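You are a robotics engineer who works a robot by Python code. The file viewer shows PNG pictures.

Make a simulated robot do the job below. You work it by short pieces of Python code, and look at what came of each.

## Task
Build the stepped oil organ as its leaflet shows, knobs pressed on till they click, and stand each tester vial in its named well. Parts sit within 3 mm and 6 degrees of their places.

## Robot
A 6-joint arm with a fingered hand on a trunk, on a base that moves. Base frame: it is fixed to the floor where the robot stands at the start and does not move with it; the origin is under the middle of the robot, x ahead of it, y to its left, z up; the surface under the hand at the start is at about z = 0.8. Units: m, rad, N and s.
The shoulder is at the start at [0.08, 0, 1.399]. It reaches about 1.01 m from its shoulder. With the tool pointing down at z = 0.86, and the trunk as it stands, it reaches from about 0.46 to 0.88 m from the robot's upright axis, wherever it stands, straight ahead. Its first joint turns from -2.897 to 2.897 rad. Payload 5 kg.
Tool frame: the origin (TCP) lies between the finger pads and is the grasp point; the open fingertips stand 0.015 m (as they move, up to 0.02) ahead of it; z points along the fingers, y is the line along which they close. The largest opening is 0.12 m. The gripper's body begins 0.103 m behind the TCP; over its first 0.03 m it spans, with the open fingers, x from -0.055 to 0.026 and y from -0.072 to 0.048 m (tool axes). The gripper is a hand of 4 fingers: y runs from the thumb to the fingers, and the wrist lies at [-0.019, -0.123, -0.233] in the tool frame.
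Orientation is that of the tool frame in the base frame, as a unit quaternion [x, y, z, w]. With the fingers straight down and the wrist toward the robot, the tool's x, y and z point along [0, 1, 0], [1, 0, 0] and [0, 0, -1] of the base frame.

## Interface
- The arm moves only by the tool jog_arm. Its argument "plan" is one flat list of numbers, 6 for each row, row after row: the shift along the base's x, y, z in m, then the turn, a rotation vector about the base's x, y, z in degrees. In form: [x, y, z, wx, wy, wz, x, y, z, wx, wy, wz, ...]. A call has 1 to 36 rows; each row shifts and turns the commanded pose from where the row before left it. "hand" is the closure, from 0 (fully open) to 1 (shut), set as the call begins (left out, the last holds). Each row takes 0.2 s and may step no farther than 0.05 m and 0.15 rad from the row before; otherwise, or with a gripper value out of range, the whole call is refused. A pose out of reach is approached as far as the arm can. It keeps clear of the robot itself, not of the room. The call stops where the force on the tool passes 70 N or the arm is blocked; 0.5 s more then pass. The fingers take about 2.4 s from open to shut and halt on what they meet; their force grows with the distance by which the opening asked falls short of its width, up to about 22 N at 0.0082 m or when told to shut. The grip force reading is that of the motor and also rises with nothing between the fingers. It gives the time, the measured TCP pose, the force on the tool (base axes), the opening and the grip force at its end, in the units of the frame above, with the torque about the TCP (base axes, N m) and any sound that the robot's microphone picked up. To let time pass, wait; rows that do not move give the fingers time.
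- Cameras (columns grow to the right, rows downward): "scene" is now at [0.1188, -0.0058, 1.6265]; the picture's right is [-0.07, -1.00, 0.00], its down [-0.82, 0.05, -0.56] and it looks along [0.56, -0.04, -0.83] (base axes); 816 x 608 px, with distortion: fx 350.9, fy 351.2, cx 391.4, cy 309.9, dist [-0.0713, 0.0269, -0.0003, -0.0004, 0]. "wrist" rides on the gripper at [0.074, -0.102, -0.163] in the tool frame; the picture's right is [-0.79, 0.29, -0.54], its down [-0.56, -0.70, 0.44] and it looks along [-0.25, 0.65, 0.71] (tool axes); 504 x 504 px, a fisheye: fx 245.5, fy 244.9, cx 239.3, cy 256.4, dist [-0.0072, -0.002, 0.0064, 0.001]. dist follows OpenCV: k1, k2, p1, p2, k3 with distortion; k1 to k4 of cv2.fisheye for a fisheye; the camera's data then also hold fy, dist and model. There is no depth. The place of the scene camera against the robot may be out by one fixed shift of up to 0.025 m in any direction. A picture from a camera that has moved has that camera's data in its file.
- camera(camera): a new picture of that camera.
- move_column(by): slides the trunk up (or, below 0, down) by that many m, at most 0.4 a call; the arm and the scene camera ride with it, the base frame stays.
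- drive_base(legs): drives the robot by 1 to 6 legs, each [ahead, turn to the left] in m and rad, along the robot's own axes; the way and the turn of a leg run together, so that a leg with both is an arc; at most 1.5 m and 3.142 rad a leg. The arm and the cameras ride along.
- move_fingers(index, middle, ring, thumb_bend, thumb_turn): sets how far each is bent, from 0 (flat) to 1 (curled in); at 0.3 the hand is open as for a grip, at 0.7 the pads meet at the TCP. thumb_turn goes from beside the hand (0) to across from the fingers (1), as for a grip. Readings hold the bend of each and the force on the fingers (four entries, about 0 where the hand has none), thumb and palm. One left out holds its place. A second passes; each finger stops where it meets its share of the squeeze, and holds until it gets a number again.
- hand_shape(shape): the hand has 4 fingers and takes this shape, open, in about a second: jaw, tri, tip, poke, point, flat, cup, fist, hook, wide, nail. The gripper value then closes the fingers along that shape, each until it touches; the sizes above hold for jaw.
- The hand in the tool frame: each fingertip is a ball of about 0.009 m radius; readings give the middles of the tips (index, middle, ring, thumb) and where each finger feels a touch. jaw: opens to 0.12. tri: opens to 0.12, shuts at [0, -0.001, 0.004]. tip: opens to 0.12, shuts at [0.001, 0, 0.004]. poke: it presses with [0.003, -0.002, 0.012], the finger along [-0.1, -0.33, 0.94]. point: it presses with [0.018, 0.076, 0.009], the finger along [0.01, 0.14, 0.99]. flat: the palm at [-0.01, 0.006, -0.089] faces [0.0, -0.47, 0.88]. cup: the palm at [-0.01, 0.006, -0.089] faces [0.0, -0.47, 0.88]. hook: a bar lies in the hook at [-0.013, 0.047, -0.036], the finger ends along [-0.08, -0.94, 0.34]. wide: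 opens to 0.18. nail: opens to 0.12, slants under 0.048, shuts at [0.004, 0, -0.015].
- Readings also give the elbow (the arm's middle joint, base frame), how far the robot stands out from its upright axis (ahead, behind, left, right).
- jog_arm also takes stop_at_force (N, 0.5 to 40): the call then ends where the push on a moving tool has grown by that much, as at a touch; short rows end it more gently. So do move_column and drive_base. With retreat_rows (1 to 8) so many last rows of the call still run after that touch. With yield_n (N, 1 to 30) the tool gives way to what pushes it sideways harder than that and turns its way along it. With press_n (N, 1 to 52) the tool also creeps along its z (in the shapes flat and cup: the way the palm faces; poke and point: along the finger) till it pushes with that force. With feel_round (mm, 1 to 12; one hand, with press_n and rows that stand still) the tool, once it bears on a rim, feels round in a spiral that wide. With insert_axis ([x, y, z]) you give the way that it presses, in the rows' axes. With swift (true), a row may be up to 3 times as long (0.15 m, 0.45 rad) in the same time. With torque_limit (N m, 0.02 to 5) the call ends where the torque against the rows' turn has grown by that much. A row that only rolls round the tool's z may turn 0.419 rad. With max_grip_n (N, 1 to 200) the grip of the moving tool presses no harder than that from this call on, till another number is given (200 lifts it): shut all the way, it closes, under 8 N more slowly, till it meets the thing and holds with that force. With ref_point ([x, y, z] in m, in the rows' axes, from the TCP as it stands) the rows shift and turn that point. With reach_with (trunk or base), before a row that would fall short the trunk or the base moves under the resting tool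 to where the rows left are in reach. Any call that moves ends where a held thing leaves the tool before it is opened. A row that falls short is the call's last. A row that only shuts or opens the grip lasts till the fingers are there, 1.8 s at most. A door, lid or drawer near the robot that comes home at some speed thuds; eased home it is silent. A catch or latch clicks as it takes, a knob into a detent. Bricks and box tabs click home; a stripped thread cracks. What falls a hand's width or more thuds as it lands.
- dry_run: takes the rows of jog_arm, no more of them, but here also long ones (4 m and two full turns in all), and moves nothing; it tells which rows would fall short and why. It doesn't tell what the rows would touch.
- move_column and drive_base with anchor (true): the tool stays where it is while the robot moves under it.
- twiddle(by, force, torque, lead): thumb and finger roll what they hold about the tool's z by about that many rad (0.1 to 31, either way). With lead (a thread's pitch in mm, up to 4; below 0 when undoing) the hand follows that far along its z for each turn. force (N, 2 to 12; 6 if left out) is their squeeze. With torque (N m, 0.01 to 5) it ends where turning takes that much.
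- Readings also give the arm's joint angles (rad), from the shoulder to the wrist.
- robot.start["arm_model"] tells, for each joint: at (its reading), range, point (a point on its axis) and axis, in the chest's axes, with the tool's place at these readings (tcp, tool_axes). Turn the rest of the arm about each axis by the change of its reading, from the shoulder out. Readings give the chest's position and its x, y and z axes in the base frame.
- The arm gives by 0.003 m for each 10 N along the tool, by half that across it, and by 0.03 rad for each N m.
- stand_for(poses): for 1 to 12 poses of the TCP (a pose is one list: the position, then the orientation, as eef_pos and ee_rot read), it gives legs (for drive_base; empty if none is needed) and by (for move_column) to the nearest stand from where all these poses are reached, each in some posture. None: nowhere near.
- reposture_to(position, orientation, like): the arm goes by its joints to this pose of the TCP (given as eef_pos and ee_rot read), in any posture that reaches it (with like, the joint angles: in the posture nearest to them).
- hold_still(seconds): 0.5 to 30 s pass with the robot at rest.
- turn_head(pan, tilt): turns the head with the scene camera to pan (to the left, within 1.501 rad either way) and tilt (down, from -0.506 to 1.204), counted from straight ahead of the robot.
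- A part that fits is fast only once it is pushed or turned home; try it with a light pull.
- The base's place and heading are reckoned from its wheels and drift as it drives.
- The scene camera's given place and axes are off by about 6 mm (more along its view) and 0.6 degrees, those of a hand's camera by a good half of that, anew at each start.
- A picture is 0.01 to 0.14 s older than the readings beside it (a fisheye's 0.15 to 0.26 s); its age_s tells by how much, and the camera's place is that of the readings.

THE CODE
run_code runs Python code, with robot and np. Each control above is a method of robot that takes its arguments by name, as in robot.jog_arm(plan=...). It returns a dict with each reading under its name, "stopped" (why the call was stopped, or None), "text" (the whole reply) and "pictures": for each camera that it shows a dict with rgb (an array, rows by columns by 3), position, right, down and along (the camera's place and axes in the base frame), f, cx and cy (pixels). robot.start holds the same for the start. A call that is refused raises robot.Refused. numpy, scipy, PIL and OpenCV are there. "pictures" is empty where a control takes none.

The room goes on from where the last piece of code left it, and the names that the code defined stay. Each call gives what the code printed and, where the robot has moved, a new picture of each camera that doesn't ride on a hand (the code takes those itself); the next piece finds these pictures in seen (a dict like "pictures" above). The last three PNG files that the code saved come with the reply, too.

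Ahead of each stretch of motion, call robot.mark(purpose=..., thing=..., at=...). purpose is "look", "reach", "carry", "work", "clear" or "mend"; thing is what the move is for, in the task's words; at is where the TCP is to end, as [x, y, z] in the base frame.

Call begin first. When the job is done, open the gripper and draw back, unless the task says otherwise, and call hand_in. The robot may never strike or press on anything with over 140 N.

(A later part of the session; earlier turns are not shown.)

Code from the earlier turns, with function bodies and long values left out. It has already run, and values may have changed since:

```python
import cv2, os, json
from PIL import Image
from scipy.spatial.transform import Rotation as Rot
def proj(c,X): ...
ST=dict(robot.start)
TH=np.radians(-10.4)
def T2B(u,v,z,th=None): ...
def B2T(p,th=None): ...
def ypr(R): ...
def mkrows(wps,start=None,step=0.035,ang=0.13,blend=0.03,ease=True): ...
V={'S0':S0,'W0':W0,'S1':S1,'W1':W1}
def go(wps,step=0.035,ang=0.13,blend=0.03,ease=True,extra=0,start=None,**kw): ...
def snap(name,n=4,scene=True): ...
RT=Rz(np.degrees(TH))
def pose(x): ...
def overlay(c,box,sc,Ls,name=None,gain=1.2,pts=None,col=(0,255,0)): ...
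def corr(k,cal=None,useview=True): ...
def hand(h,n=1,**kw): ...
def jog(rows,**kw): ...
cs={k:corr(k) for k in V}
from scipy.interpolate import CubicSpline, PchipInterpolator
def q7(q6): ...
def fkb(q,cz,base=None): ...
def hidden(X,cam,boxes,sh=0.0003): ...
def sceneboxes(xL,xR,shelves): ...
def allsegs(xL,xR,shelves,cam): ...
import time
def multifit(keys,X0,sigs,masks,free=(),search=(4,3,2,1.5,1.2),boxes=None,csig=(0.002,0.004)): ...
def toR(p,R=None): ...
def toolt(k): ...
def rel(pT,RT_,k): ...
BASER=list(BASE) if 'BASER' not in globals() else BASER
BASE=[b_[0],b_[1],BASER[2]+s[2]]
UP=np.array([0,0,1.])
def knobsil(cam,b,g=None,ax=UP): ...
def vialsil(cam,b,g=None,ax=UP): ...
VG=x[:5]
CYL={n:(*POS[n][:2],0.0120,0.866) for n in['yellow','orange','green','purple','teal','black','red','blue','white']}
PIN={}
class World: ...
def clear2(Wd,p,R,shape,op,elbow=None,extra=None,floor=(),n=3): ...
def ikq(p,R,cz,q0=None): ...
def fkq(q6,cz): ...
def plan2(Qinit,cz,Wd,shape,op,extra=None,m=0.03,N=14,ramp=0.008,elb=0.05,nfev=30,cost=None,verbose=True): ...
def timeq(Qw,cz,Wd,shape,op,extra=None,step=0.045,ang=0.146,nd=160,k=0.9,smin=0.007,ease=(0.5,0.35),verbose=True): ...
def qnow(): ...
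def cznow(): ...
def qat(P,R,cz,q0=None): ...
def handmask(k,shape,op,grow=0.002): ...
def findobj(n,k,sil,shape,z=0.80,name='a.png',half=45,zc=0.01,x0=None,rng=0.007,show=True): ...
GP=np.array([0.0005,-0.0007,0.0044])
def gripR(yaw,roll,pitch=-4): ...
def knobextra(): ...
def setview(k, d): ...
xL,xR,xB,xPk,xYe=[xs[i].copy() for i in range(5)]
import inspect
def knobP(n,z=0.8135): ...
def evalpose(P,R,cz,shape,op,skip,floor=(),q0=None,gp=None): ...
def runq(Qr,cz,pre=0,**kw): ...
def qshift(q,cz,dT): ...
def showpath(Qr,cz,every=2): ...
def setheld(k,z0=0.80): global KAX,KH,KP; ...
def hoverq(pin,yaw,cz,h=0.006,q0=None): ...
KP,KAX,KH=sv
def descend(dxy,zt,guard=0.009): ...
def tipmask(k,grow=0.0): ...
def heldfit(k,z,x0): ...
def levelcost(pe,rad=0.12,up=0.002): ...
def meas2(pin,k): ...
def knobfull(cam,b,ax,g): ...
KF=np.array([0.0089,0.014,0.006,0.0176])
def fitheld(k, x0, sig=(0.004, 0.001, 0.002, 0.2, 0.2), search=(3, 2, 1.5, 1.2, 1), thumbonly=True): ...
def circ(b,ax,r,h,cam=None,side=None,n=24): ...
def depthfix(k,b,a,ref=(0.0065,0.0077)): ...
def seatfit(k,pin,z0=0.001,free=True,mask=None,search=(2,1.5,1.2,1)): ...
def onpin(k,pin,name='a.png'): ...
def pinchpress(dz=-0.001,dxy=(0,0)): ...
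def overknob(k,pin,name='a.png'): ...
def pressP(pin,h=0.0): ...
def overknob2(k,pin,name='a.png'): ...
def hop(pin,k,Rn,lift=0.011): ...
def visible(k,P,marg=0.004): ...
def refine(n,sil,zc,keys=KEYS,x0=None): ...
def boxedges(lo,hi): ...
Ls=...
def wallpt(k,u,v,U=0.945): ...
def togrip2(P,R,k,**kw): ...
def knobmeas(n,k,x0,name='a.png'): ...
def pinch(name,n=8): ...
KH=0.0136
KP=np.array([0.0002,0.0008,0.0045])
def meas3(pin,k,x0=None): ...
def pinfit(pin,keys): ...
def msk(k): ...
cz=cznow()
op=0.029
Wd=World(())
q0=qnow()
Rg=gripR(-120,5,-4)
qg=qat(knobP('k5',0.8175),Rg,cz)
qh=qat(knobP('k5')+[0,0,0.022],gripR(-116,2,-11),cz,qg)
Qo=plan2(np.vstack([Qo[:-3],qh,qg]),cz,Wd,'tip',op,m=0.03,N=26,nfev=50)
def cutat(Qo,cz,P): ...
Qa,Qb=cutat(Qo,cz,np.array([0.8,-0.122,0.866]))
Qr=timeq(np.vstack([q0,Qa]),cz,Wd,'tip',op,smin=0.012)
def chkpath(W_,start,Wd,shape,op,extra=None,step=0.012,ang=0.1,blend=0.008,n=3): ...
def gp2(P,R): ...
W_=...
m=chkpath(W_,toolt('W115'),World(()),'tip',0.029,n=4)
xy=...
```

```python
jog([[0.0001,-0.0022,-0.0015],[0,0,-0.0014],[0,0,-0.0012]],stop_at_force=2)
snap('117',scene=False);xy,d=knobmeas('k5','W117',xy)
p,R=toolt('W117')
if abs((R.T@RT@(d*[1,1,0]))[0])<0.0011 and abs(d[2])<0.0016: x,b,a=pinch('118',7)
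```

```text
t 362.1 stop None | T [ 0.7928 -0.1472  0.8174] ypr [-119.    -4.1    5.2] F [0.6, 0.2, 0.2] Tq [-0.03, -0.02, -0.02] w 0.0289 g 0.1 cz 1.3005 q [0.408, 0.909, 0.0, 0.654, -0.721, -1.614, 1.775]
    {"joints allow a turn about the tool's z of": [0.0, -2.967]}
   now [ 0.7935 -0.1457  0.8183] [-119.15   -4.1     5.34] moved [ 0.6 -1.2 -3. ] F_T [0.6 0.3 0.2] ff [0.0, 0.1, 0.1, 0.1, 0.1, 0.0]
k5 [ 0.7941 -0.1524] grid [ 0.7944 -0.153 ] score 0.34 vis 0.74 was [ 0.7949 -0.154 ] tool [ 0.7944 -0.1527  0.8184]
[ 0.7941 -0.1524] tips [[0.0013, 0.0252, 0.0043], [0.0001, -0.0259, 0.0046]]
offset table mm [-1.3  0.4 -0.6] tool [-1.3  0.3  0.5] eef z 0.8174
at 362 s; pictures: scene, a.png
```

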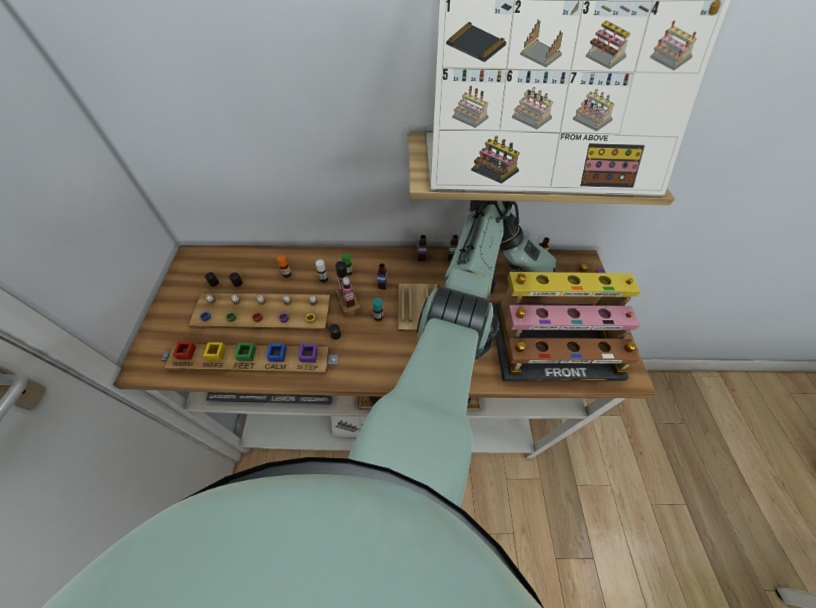

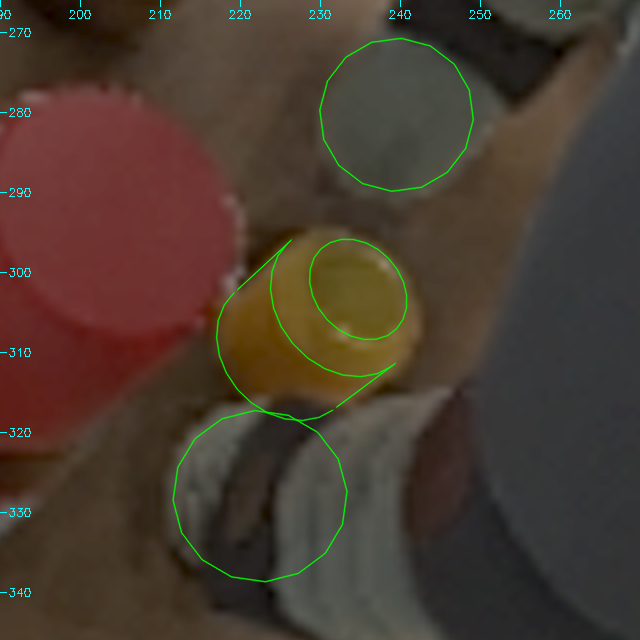

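```python
jog([[-0.0011,0.0005,0.0],[0,0,0],[0,0,0],[0,0,0],[0,0,0]],hand=1.0,max_grip_n=7)
snap('118',scene=False);k='W118';cs[k]=corr(k);setheld(k);print(ST.get('touch'),ST['fingertips'][::3])
x,b,a,im=fitheld(k,np.r_[KP+KAX*(KF[1]-KH),0,0],search=(2,1.5,1.2,1));Image.fromarray(im).save('b.png')
CYL.pop('k5',None);KH=0.0135
cz=cznow();qh,ph=hoverq('R2',-88,cz)
q0=qnow();q1=qshift(q0,cz,[0.0005,0.001,0.008]);Wd=World(('pinR2',));ex=knobextra()
back=[qat(T2B(0.7975,-0.144,0.841),gripR(-107,2,-17),cz,q0)]+list(Qa[::-1][:-6:2])
Qi=[q1]+back+[qshift(qh,cz,[-0.02,0.06,0.03]),qh]
Qo=plan2(Qi,cz,Wd,'tip',0.015,ex,m=0.028,N=24,nfev=50,cost=levelcost(ph,0.10,0.004))
Qr=timeq(Qo,cz,Wd,'tip',0.015,ex,smin=0.012);showpath(Qr,cz)
```

```text
t 363.6 stop None | T [ 0.7928 -0.1458  0.8168] ypr [-119.    -4.1    5.2] F [0.0, -0.6, -0.7] Tq [0.03, -0.01, -0.03] w 0.0135 g 7.0 cz 1.3005 q [0.408, 0.904, 0.0, 0.661, -0.721, -1.618, 1.773]
    {'mean force': [-0.07, 0.12, 0.25], 'touch': [[0.0007, 0.0079, 0.0065], None, None, [-0.0003, -0.0093, 0.0051]], "joints allow a turn about the tool's z of": [0.0, -2.967]}
   now [ 0.7924 -0.1461  0.8173] [-119.09   -4.2     5.26] moved [-1.1 -0.4 -1. ] F_T [-0.1  0.1  0.2] ff [6.7, 0.0, 0.1, 0.0, 6.6, 0.0]
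KP [ 0.0002 -0.0007  0.0058] KAX [ 0.0916  0.073  -0.9931] KH 0.01165950102516744 at [ 0.7941 -0.1532  0.8117]
[[0.0007, 0.0079, 0.0065], None, None, [-0.0003, -0.0093, 0.0051]] [[0.002, 0.0145, 0.0049], [-0.0005, -0.0188, 0.0034]]
edgefit n 46 med 0.2 inl 0.83
W118 x [ 0.0001 -0.0008  0.0029  0.0002 -0.0198] axis(table) [0.01  0.017 1.   ] tilt 1.1 bottom [ 0.7938 -0.153   0.8005] tip dist [0.0155 0.0179] tip h [0.013  0.0125]
opt 3.7s 0.655
rows 27 len 0.59 table 4@1%(62) shY 10@0%(37) shP 13@100%(62) blue 16@4%(4) red 16@0%(31) chR3 18@100%(62) q6 -1.74 q4 0.69
   [ 0.793 -0.151  0.826] [-120.   -4.    5.] [ 0.41  0.9   0.69 -0.72 -1.64  1.76]
   [ 0.793 -0.147  0.829] [-112.  -10.    4.] [ 0.37  0.85  0.76 -0.83 -1.62  1.66]
   [ 0.799 -0.133  0.842] [-102.  -19.    0.] [ 0.31  0.79  0.83 -0.97 -1.59  1.51]
   [ 0.798 -0.11   0.876] [-94. -29.  -5.] [ 0.23  0.7   1.   -1.15 -1.58  1.34]
   [ 0.794 -0.076  0.917] [-89. -36.  -3.] [ 0.16  0.6   1.23 -1.26 -1.57  1.24]
   [ 0.773 -0.045  0.952] [-84. -40.  -0.] [ 0.1   0.48  1.48 -1.31 -1.54  1.16]
   [ 0.737 -0.024  0.985] [-80. -42.   3.] [ 0.07  0.36  1.75 -1.32 -1.52  1.06]
   [ 0.7   -0.033  1.011] [-79. -42.   4.] [ 0.09  0.3   1.93 -1.29 -1.52  0.95]
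   [ 0.668 -0.065  1.019] [-81. -38.   4.] [ 0.18  0.28  2.04 -1.19 -1.55  0.85]
   [ 0.649 -0.11   1.013] [-83. -31.   4.] [ 0.32  0.32  2.07 -1.03 -1.6   0.76]
   [ 0.636 -0.162  1.001] [-85. -21.   4.] [ 0.49  0.4   2.03 -0.83 -1.68  0.69]
   [ 0.628 -0.221  0.987] [-86. -11.   5.] [ 0.67  0.5   1.92 -0.59 -1.74  0.64]
   [ 0.628 -0.275  0.97 ] [-87.  -5.   5.] [ 0.78  0.58  1.75 -0.47 -1.7   0.64]
   [ 0.633 -0.308  0.954] [-88.  -4.   5.] [ 0.83  0.62  1.62 -0.43 -1.63  0.65]
at 364 s; pictures: scene, b.png
```

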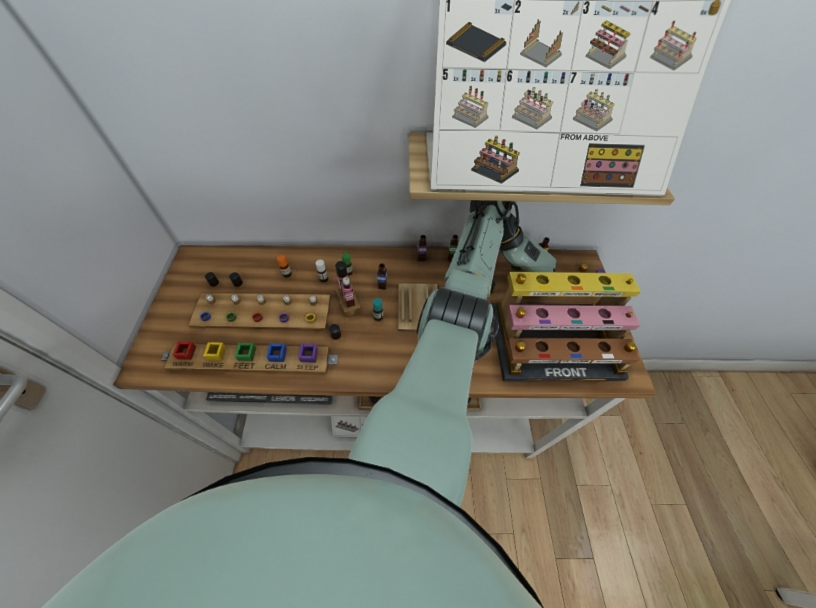

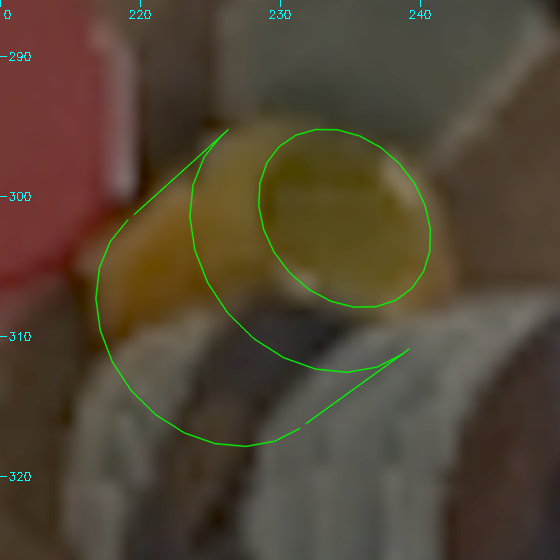

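```python
KP=np.array([0.0002,-0.0007,0.0043]);KH=0.0128
robot.mark(purpose='carry',thing='brass knob',at=list(toR(ph-[0,0,0.015]).round(3)))
jog([[0.0005,0.0003,0.003],[0.0005,0.0007,0.0055]])
if not ST['stopped'] and ST['gripper_width']>0.009 and ST['finger forces'][0]>4:
    if runq(Qr,cz):
        snap('119');d,x=meas3('R2','W119',x)
```

```text
t 364.4 stop None | T [ 0.7921 -0.1453  0.825 ] ypr [-119.    -4.1    5.2] F [0.9, 0.4, 0.2] Tq [0.01, 0.02, -0.02] w 0.0135 g 6.5 cz 1.3005 q [0.405, 0.897, 0.0, 0.702, -0.721, -1.644, 1.752]
    {'touch': [[0.0011, 0.0078, 0.0059], None, None, [0.0002, -0.0095, 0.0053]], "joints allow a turn about the tool's z of": [0.175, -2.967]}
   now [ 0.7917 -0.1441  0.8261] [-119.     -4.08    5.27] moved [-0.7  2.   8.8] F_T [0.8 0.6 0.2] ff [6.7, 0.0, 0.0, 0.1, 6.5, 0.0]
t 370.4 stop None | T [ 0.6357 -0.3073  0.9508] ypr [-87.2  -4.5   5.5] F [-0.3, 0.3, -0.9] Tq [0.0, 0.02, 0.02] w 0.0136 g 7.6 cz 1.3005 q [0.831, 0.625, 0.0, 1.611, -0.426, -1.62, 0.654]
    {'touch': [[0.0003, 0.0077, 0.0058], None, None, [-0.0008, -0.0102, 0.005]], "joints allow a turn about the tool's z of": [1.047, -2.618]}
edgefit n 906 med 0.32 inl 0.72
W119 cam shift [-2.   2.5  1.4] [-0.24 -1.07  0.19]
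pin - knob bottom mm [-1.1  3.3 -7.4] eef z 0.9508
edgefit n 40 med 0.11 inl 0.9
W119 x [-0.0001 -0.0011  0.0037  0.0044 -0.0392] axis(table) [0.009 0.042 0.999] tilt 2.5 bottom [ 0.6354 -0.3148  0.9328] tip dist [0.0158 0.0161] tip h [0.0135 0.0145]
pin-knob fit [-0.8  3.5 -6.8] touch [[0.0003, 0.0077, 0.0058], None, None, [-0.0008, -0.0102, 0.005]] [[0.002, 0.0145, 0.0049], [0.0001, -0.0171, 0.0027]]
at 370 s; pictures: scene, b.png, a.png
```

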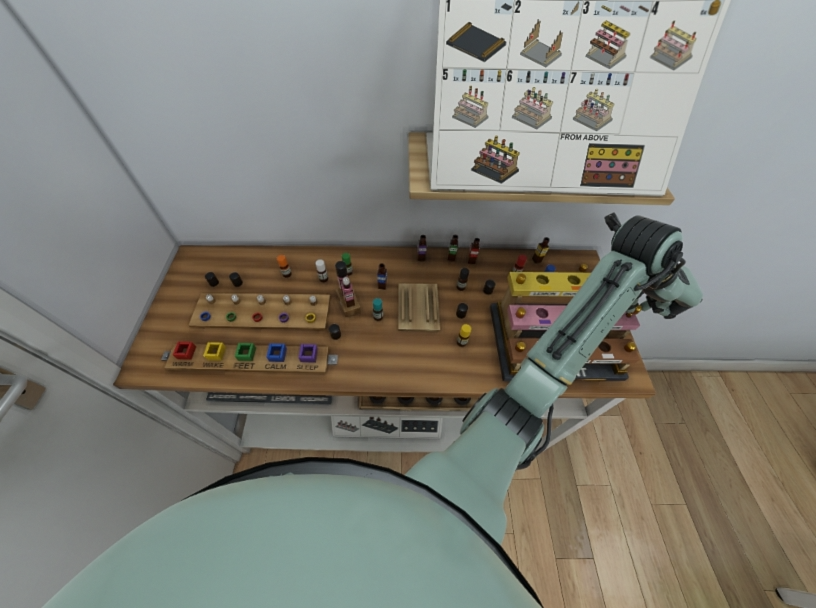

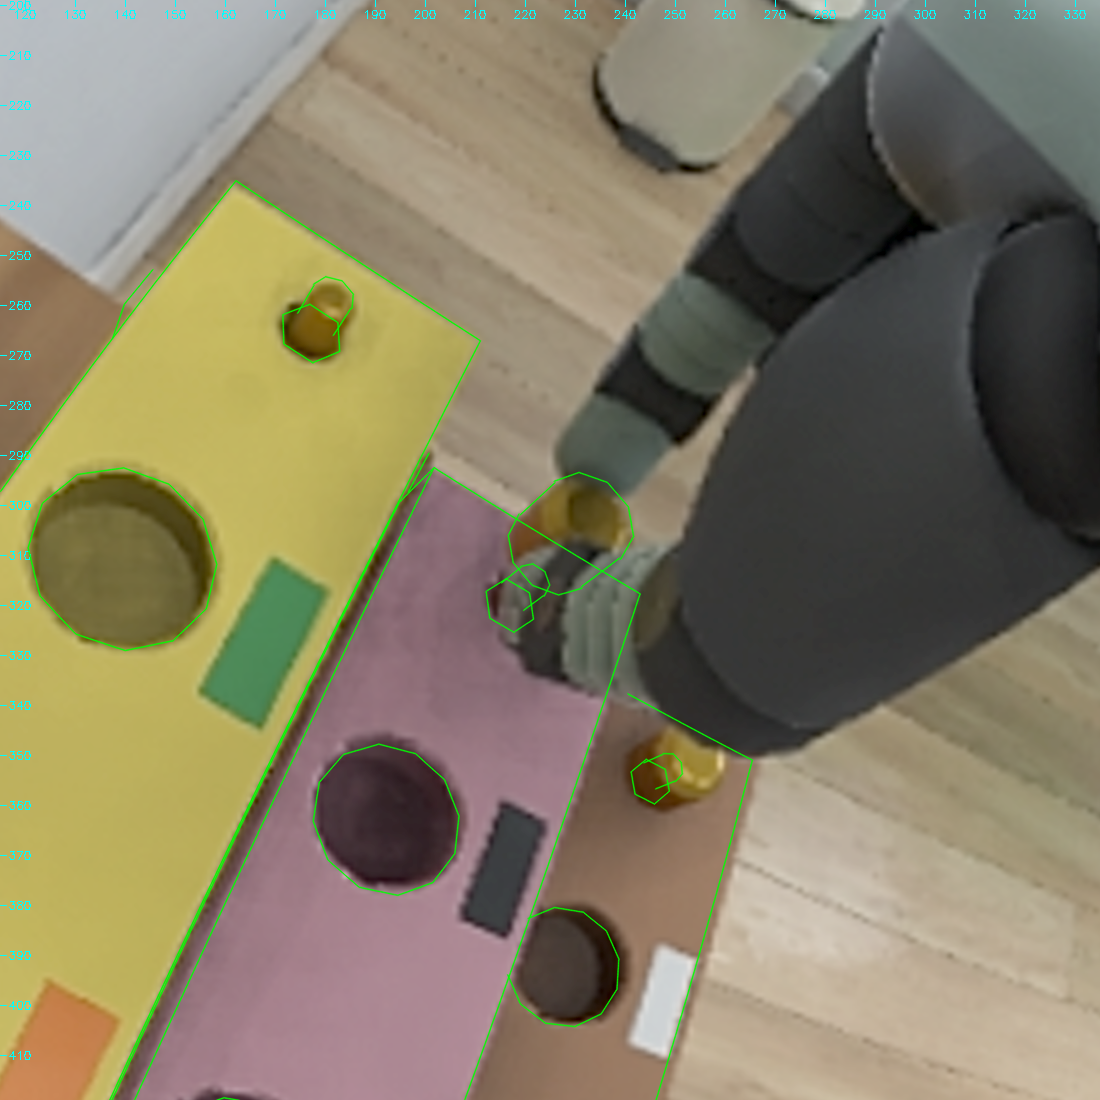

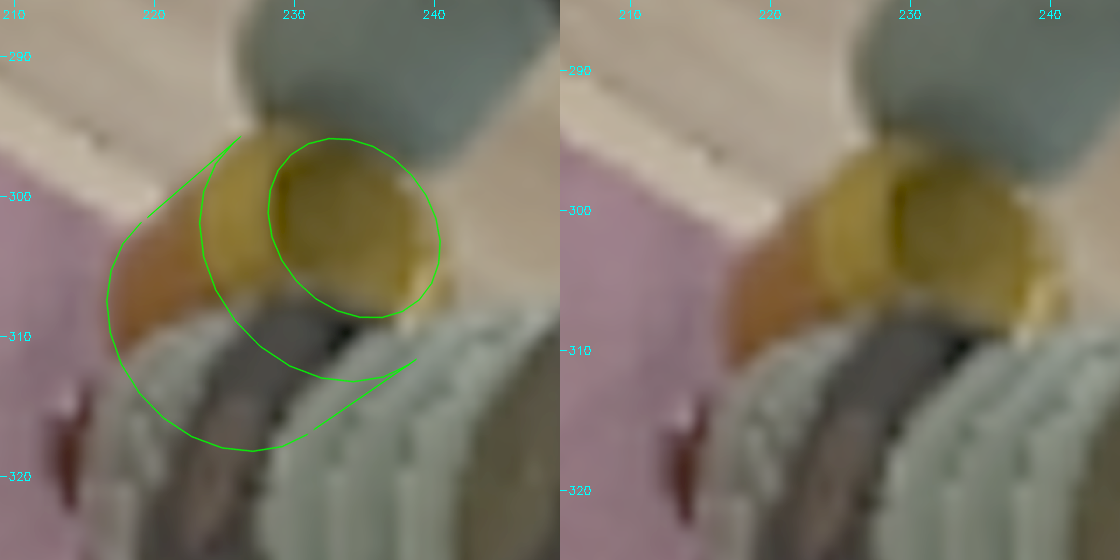

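```python
SHV={}
keys=['W77','W89','W95','W101','W104','W109','W114','W119']
def msk(k):
    m=handmask(k,'tip',max(0.002,round(V[k]['st']['gripper_width'],3)));m[285:322,205:245]=True
    for pin in ('L1','L2','L3','R1'):
        u=proj(cs[k],T2B(*PIN[pin]));dist=np.linalg.norm(T2B(*PIN[pin])-cs[k]['position']);mm=np.zeros((504,504),np.uint8)
        if np.all(np.abs(u)<2000): cv2.circle(mm,(int(u[0]),int(u[1])),int(0.013*245/dist)+1,1,-1)
        m|=mm>0
    return m
X0=[xL,xR,xB,xPk,xYe]
t0=time.time();x_,fn_=multifit(keys,X0,[(0.0007,0.005)]*2+[(0.0015,0.02)]*3,{k:msk(k) for k in keys},free=tuple(keys),search=(2,1.5,1.2),csig=(0.001,0.004));print(time.time()-t0)
print(keys)
```

```text
edgefit n 7601 med 0.19 inl 0.86
0 [ 0.6337 -0.0731  0.8249] [-0.11 -0.46  0.03]
1 [ 0.6347 -0.3099  0.8228] [-0.01 -0.13 -0.69]
2 [ 0.5758 -0.1917  0.8763] [0.23 0.28 0.19]
3 [ 0.6341 -0.1913  0.917 ] [ 0.29 -0.3   0.45]
4 [ 0.6919 -0.1913  0.9573] [ 0.37 -0.2   0.56]
5 [ 0.002   0.0003 -0.    ] [-0.02  0.35 -0.09]
6 [-0.0007  0.0006  0.0001] [-0.11 -0.08  0.06]
7 [-0.0007 -0.0002  0.0009] [ 0.05 -0.06  0.08]
8 [-0.0005  0.0011 -0.0009] [-0.27 -0.11  0.01]
9 [-0.001   0.0012 -0.0025] [-0.39 -0.44 -0.06]
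10 [ 0.001  -0.0005  0.0014] [ 0.2   0.4  -0.03]
11 [ 0.0007 -0.0007  0.0015] [0.29 0.28 0.  ]
12 [ 0.004  -0.0007 -0.0002] [ 0.05  1.2  -0.1 ]
34.06348013877869
['W77', 'W89', 'W95', 'W101', 'W104', 'W109', 'W114', 'W119']
at 370 s; pictures: none, as the robot has not moved
```

```python
XX=x_[:30].reshape(5,6).copy()
for i,k in enumerate(keys): setview(k,x_[30+6*i:36+6*i])
xB,xPk,xYe=XX[2],XX[3],XX[4];xR=XX[1].copy();xR[2]=0.822;xL=XX[0].copy();xL[2]=0.8225;xL[3:]=0
for pin in ('R2','R3'):
    d_,im=pinfit(pin,['W77','W95','W101','W104','W109','W114','W119']);PIN[pin][:2]+=d_
for k,pin in (('W89','L1'),('W89','L2'),('W77','L1'),('W89','L3'),('W114','R1'),('W119','R1')): seatfit(k,pin,mask=tipmask(k))
print(PIN)
d,x=meas3('R2','W119',x)
```

```text
R2 [-0.   0.8] ['W77', 'W95', 'W101', 'W104', 'W109', 'W114']
R3 [-0.8  1.1] ['W77', 'W95', 'W101', 'W109', 'W114', 'W119']
W89 L1 knob offset mm [0.1 0.2 0.5]
W89 L2 knob offset mm [-0.5 -0.2  0.4]
W77 L1 knob offset mm [-0.   0.1  0.3]
W89 L3 knob offset mm [-0.  -0.6  1.1]
W114 R1 knob offset mm [0.3 0.2 0.9]
W119 R1 knob offset mm [ 0.   0.5 -0.3]
{'L1': array([ 0.5753, -0.0729,  0.8857]), 'L2': array([ 0.6339, -0.0725,  0.926 ]), 'L3': array([ 0.6927, -0.0727,  0.966 ]), 'R1': array([ 0.5764, -0.3108,  0.8857]), 'R2': array([ 0.6347, -0.3105,  0.926 ]), 'R3': array([ 0.6928, -0.3106,  0.966 ])}
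edgefit n 925 med 0.21 inl 0.89
W119 cam shift [ 0.  -0.1 -0. ] [ 0.01 -0.   -0.  ]
pin - knob bottom mm [-1.1  3.7 -6.1] eef z 0.9508
edgefit n 40 med 0.12 inl 0.9
W119 x [-0.0002 -0.001   0.0038  0.0043 -0.0365] axis(table) [-0.012  0.036  0.999] tilt 2.2 bottom [ 0.6354 -0.3144  0.9313] tip dist [0.0157 0.0161] tip h [0.0137 0.0146]
pin-knob fit [-0.8  3.9 -5.3] touch [[0.0003, 0.0077, 0.0058], None, None, [-0.0008, -0.0102, 0.005]] [[0.002, 0.0145, 0.0049], [0.0001, -0.0171, 0.0027]]
at 370 s; pictures: b.png, a.png
```

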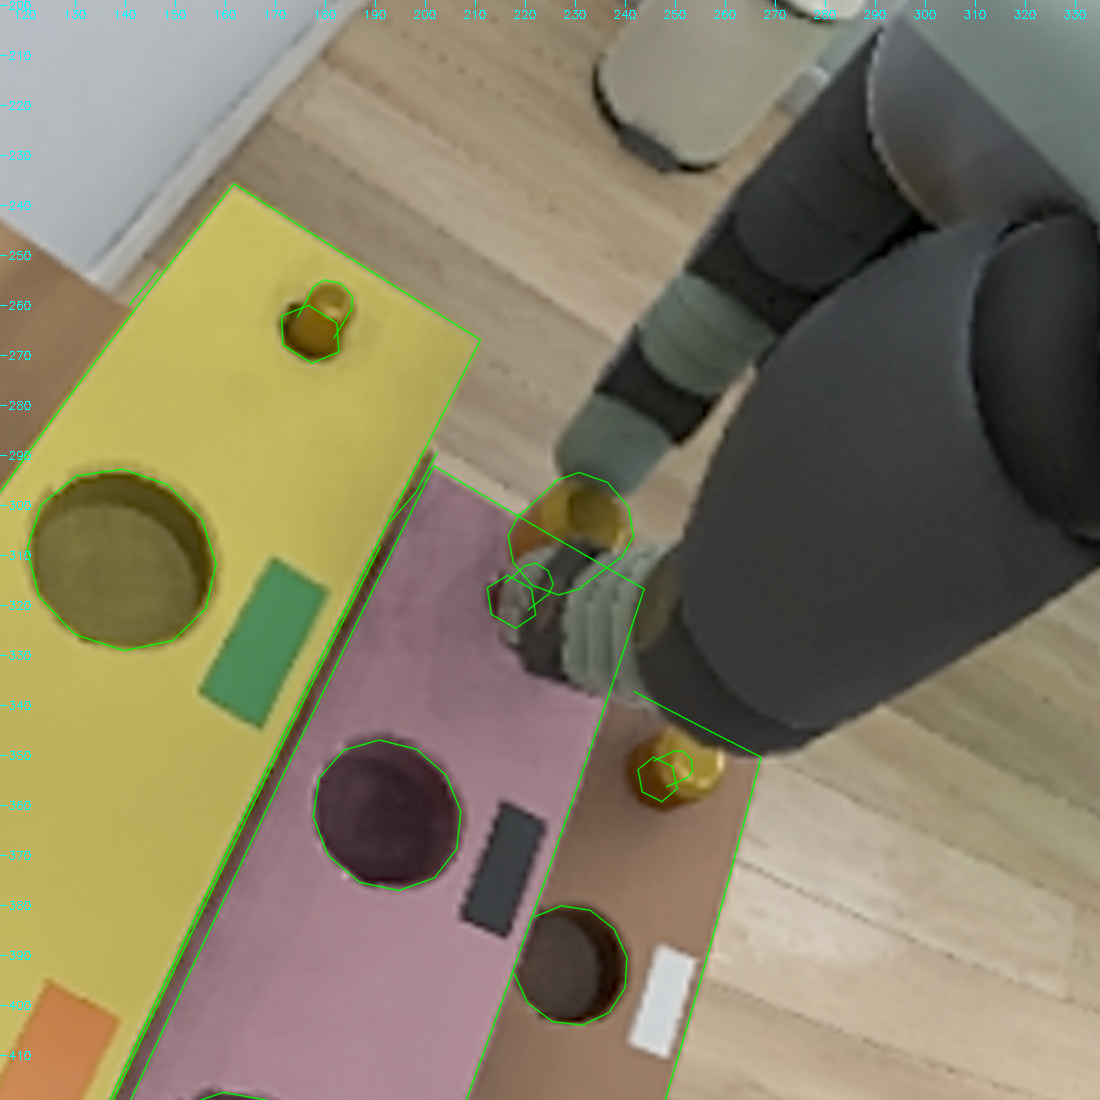

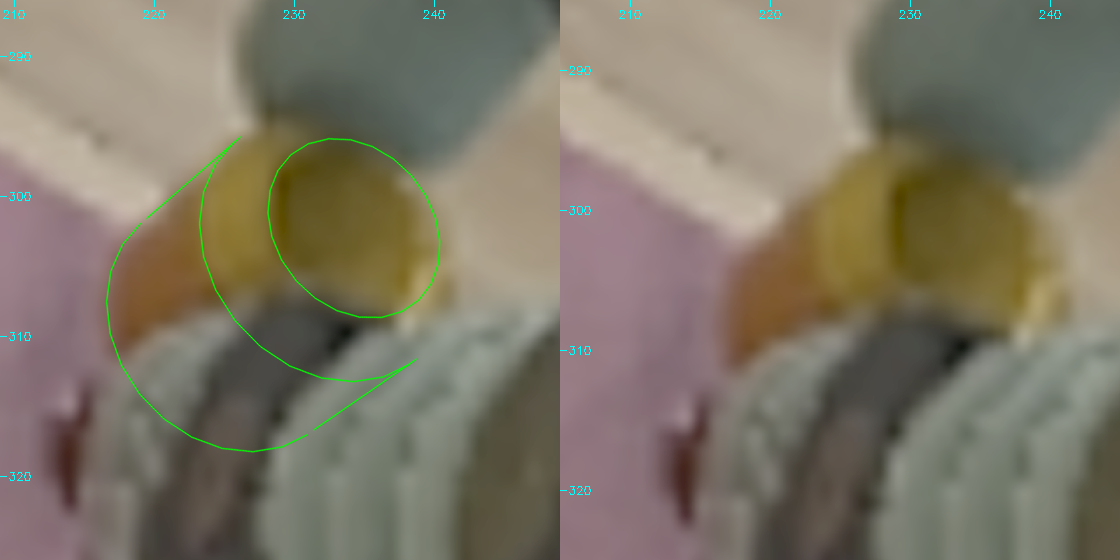

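```python
robot.mark(purpose='work',thing='brass knob',at=[round(float(t),3) for t in np.array(ST['eef_pos'])+[-0.001,0.004,-0.015]])
jog([[-0.0012,0.0041,-0.0015],[0,0,-0.0012]])
snap('120',scene=False);d,x=meas3('R2','W120',x)
if np.hypot(d[0],d[1])<0.0016 and abs(x[0])<0.002:
    r=jog([[d[0],d[1],-0.0005]]+[[0,0,-0.002]]*9,stop_at_force=5,max_grip_n=20)
    snap('121',scene=False);d,x=meas3('R2','W121',x)
```

```text
t 371.1 stop None | T [ 0.6354 -0.3047  0.9491] ypr [-87.2  -4.6   5.5] F [0.7, 0.0, -1.0] Tq [0.04, -0.01, -0.04] w 0.0136 g 7.0 cz 1.3005 q [0.827, 0.613, 0.0, 1.623, -0.429, -1.621, 0.658]
    {'touch': [[0.0018, 0.0073, 0.0066], None, None, [0.0002, -0.0096, 0.0051]], "joints allow a turn about the tool's z of": [1.047, -2.618]}
   now [ 0.6335 -0.304   0.9492] [-87.27  -4.43   5.38] moved [-3.1  3.3 -1.6] F_T [ 0.7  0.1 -1. ] ff [6.4, 0.0, 0.0, 0.0, 6.3, 0.0]
edgefit n 938 med 0.21 inl 0.79
W120 cam shift [0.6 1.9 1.9] [-0.05  0.25  0.08]
pin - knob bottom mm [ 0.1  0.1 -3.9] eef z 0.9491
edgefit n 38 med 0.14 inl 0.92
W120 x [-0.0001 -0.0011  0.0039 -0.0071  0.0382] axis(table) [ 0.002 -0.036  0.999] tilt 2.1 bottom [ 0.6341 -0.3097  0.9291] tip dist [0.0158 0.016 ] tip h [0.0149 0.0134]
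pin-knob fit [ 0.6 -0.9 -3.1] touch [[0.0018, 0.0073, 0.0066], None, None, [0.0002, -0.0096, 0.0051]] [[0.002, 0.0145, 0.0049], [0.0001, -0.0171, 0.0027]]
t 373.8 stop stopped in row 10: the force on the tool changed by as much as was asked; the commanded pose now lies on the row's line, as far along as the tool got | T [ 0.6351 -0.3043  0.9361] ypr [-87.2  -4.5   5.5] F [-0.9, 0.6, 1.1] Tq [0.04, 0.0, -0.03] w 0.0126 g 20.0 cz 1.2988 q [0.827, 0.6, 0.0, 1.606, -0.428, -1.593, 0.67]
    {'touch': [[0.0009, 0.0078, 0.0047], None, None, [-0.0007, -0.0095, 0.0051]], "joints allow a turn about the tool's z of": [1.047, -2.618], 'heard': 'snap', 'stopped in row 10': "the force on the tool changed by as much as was asked; the commanded pose now lies on the row's line, as far along as the tool got"}
   now [ 0.635  -0.3029  0.9358] [-87.31  -4.41   5.47] moved [  1.4   1.  -13.4] F_T [-1.   0.4  1.1] ff [18.6, 0.0, 0.1, 0.0, 19.5, 0.0]
edgefit n 908 med 0.2 inl 0.87
W121 cam shift [1.2 3.2 1.7] [-0.03  0.2   0.04]
pin - knob bottom mm [-0.7  0.5  9.2] eef z 0.9361
edgefit n 32 med 0.18 inl 0.91
W121 x [-0.0006 -0.0009  0.0034 -0.0831  0.0893] axis(table) [ 0.078 -0.084  0.993] tilt 6.6 bottom [ 0.6333 -0.3095  0.9165] tip dist [0.0157 0.0149] tip h [0.0154 0.0117]
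pin-knob fit [ 1.4 -1.   9.5] touch [[0.0009, 0.0078, 0.0047], None, None, [-0.0007, -0.0095, 0.0051]] [[0.002, 0.0145, 0.0049], [-0.0002, -0.016, 0.0033]]
at 374 s; pictures: scene, b.png, a.png
```

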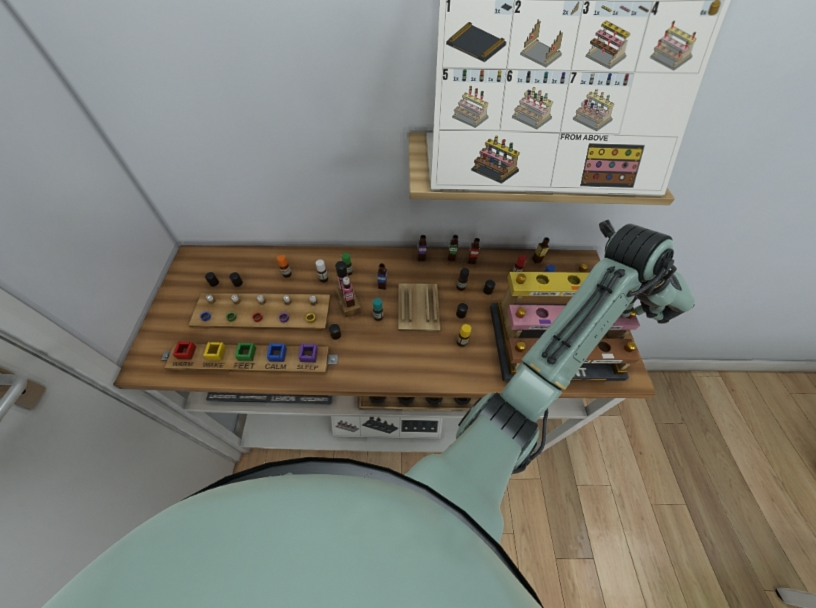

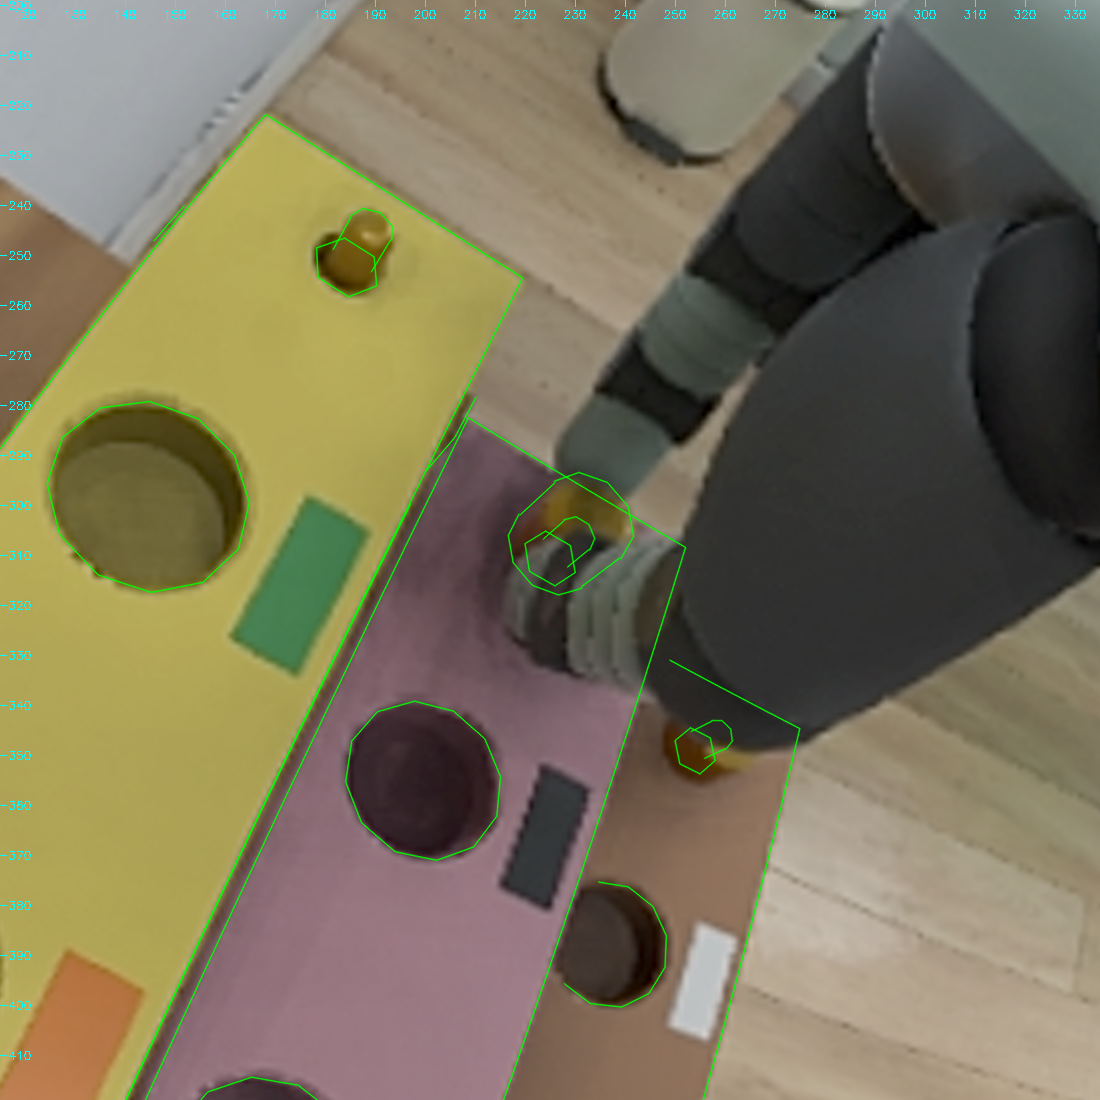

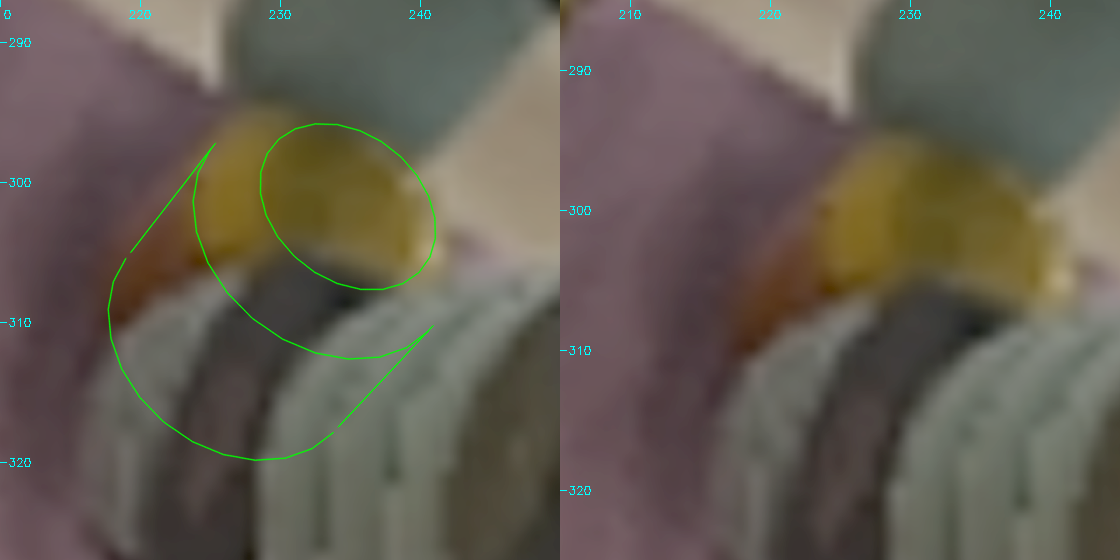

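```python
r=jog([[0,0,0.001]]*4,stop_at_force=3)
if (r['stopped'] or r['ft_force'][2]<-1.5) and 'heard' not in r:
    robot.mark(purpose='clear',thing='brass knob',at=list(ST['eef_pos']))
    hand(0.75,1)
CYL['pinR2']=(PIN['R2'][0],PIN['R2'][1],0.009,PIN['R2'][2]+0.009);CYL['pinR3']=(PIN['R3'][0],PIN['R3'][1],0.004,PIN['R3'][2])
print(BASE,BASER,B2T(np.r_[BASE[:2],0]),TH)
Wd=World(('k6',))
for roll in (-10,-5,0,5,10):
    print(roll,[(y,int(round(clear2(Wd,knobP('k6')-gripR(y,roll,-3)@GP,gripR(y,roll,-3),'tip',0.029,floor=('table',))[0]*1000))) for y in range(-140,120,15)])
```

```text
t 375.2 stop stopped in row 4: the force on the tool changed by as much as was asked; the commanded pose now lies on the row's line, as far along as the tool got | T [ 0.6356 -0.3045  0.9364] ypr [-87.3  -4.3   5.5] F [-0.2, 1.1, -0.8] Tq [0.05, 0.0, -0.01] w 0.0125 g 19.6 cz 1.2989 q [0.827, 0.602, 0.0, 1.604, -0.426, -1.597, 0.67]
    {'touch': [[0.0023, 0.0081, 0.0045], None, None, [0.0002, -0.009, 0.0052]], "joints allow a turn about the tool's z of": [1.047, -2.618], 'stopped in row 4': "the force on the tool changed by as much as was asked; the commanded pose now lies on the row's line, as far along as the tool got"}
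   now [ 0.6352 -0.3038  0.9365] [-87.35  -4.26   5.43] moved [ 0.2 -0.8  0.8] F_T [-0.4  1.  -0.8] ff [18.3, 0.0, 0.0, 0.0, 19.3, 0.1]
t 376.9 stop None | T [ 0.6355 -0.3047  0.9363] ypr [-87.3  -4.3   5.5] F [0.2, 0.0, -0.3] Tq [0.03, 0.0, -0.01] w 0.0318 g 0.1 cz 1.2989 q [0.827, 0.602, 0.0, 1.604, -0.428, -1.597, 0.67]
    {'mean force': [0.05, 0.35, 0.11], "joints allow a turn about the tool's z of": [1.047, -2.618]}
   now [ 0.6351 -0.3039  0.9365] [-87.37  -4.34   5.43] ff [0.0, 0.1, 0.1, 0.0, 0.1, 0.1] tips [[0.0007, 0.023, 0.0053], [-0.0108, -0.0031, -0.058], [-0.0333, -0.0079, -0.0657], [-0.0008, -0.0257, 0.0028]] bend [0.59, 0.94, 0.95, 0.59, 1.0]
[np.float64(0.135907917955109), np.float64(0.1845444086138146), np.float64(-0.10605673782707185)] [0.132, 0.1844, -0.09795717731690791] [0.1004 0.206  0.    ] -0.18151424220741028
-10 [(-140, -96), (-125, -91), (-110, -77), (-95, -52), (-80, -20), (-65, 18), (-50, 24), (-35, 21), (-20, 11), (-5, -1), (10, -10), (25, -7), (40, -7), (55, 10), (70, 22), (85, 33), (100, 29), (115, -3)]
-5 [(-140, -87), (-125, -80), (-110, -63), (-95, -38), (-80, -6), (-65, 16), (-50, 21), (-35, 19), (-20, 7), (-5, -4), (10, -10), (25, -4), (40, 3), (55, 16), (70, 24), (85, 28), (100, 12), (115, -22)]
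0 [(-140, -77), (-125, -68), (-110, -49), (-95, -23), (-80, 9), (-65, 11), (-50, 17), (-35, 15), (-20, 3), (-5, -7), (10, -8), (25, 0), (40, 11), (55, 15), (70, 15), (85, 19), (100, -9), (115, -41)]
5 [(-140, -67), (-125, -55), (-110, -34), (-95, -7), (-80, 3), (-65, 7), (-50, 13), (-35, 11), (-20, -1), (-5, -9), (10, -6), (25, 4), (40, 12), (55, 8), (70, 7), (85, 6), (100, -29), (115, -59)]
10 [(-140, -57), (-125, -42), (-110, -19), (-95, -2), (-80, -2), (-65, 3), (-50, 10), (-35, 6), (-20, -5), (-5, -10), (10, -4), (25, 8), (40, 7), (55, 1), (70, 0), (85, -15), (100, -49), (115, -78)]
at 377 s; pictures: scene
```

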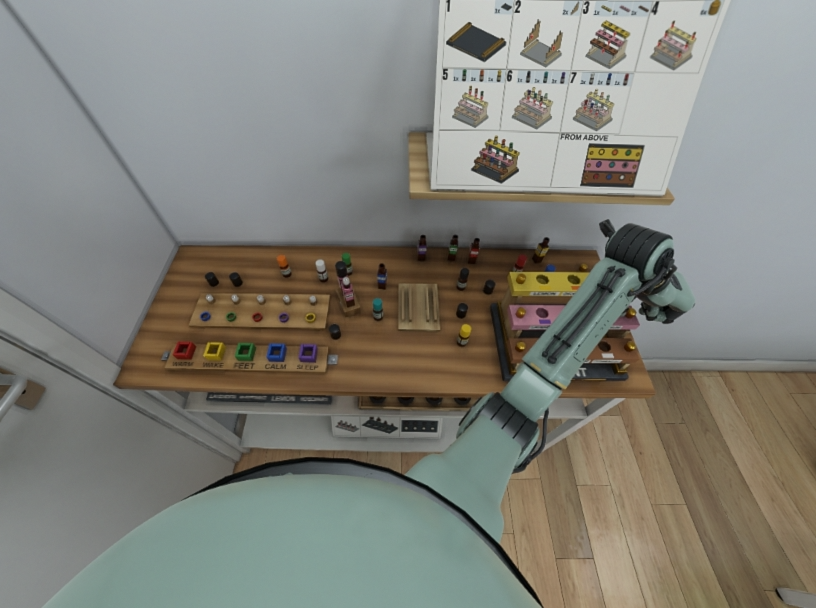

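```python
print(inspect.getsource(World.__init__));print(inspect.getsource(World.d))
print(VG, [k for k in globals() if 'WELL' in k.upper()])
t_,R_=pose(xYe)
def wellpos(x,dv):
    t,R=pose(x);return B2T(t+R@np.array([0.0058,dv,0.0]))
WELL={}
for sh,names in ((xYe,('yellow','orange','green')),(xPk,('purple','teal','black')),(xB,('red','blue','white'))):
    for n,dv in zip(names,(0.068,0,-0.068)): WELL[n]=wellpos(sh,dv)
print({k:v.round(4) for k,v in WELL.items()})
c=cs['W121'];L_=[]
for n,w in WELL.items(): L_+=circ(T2B(*w),UP,0.0132,0)+circ(T2B(*w),UP,0.0132,-0.012)
Image.fromarray(np.hstack([overlay(cs[k],(0,130,300,504),2,L_,gain=1.3) for k in ('W114','W121')])).save('a.png')
```

```text
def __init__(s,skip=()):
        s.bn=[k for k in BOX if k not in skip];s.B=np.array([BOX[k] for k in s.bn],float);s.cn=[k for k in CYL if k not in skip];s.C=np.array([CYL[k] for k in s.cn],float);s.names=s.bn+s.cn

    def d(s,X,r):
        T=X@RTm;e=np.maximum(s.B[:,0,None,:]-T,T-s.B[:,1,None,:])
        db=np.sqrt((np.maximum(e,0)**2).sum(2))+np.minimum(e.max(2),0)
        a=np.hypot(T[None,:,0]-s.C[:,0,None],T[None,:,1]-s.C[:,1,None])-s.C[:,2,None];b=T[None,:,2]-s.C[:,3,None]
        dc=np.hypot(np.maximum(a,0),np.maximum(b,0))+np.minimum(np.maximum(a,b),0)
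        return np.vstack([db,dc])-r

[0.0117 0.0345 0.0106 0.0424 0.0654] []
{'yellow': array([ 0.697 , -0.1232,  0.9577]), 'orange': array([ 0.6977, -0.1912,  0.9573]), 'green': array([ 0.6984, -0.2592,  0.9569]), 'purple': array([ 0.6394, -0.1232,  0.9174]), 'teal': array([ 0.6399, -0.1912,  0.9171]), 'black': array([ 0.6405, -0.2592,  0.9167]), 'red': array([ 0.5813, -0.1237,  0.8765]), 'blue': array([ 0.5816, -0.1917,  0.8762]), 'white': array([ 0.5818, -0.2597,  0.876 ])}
at 377 s; pictures: a.png
```

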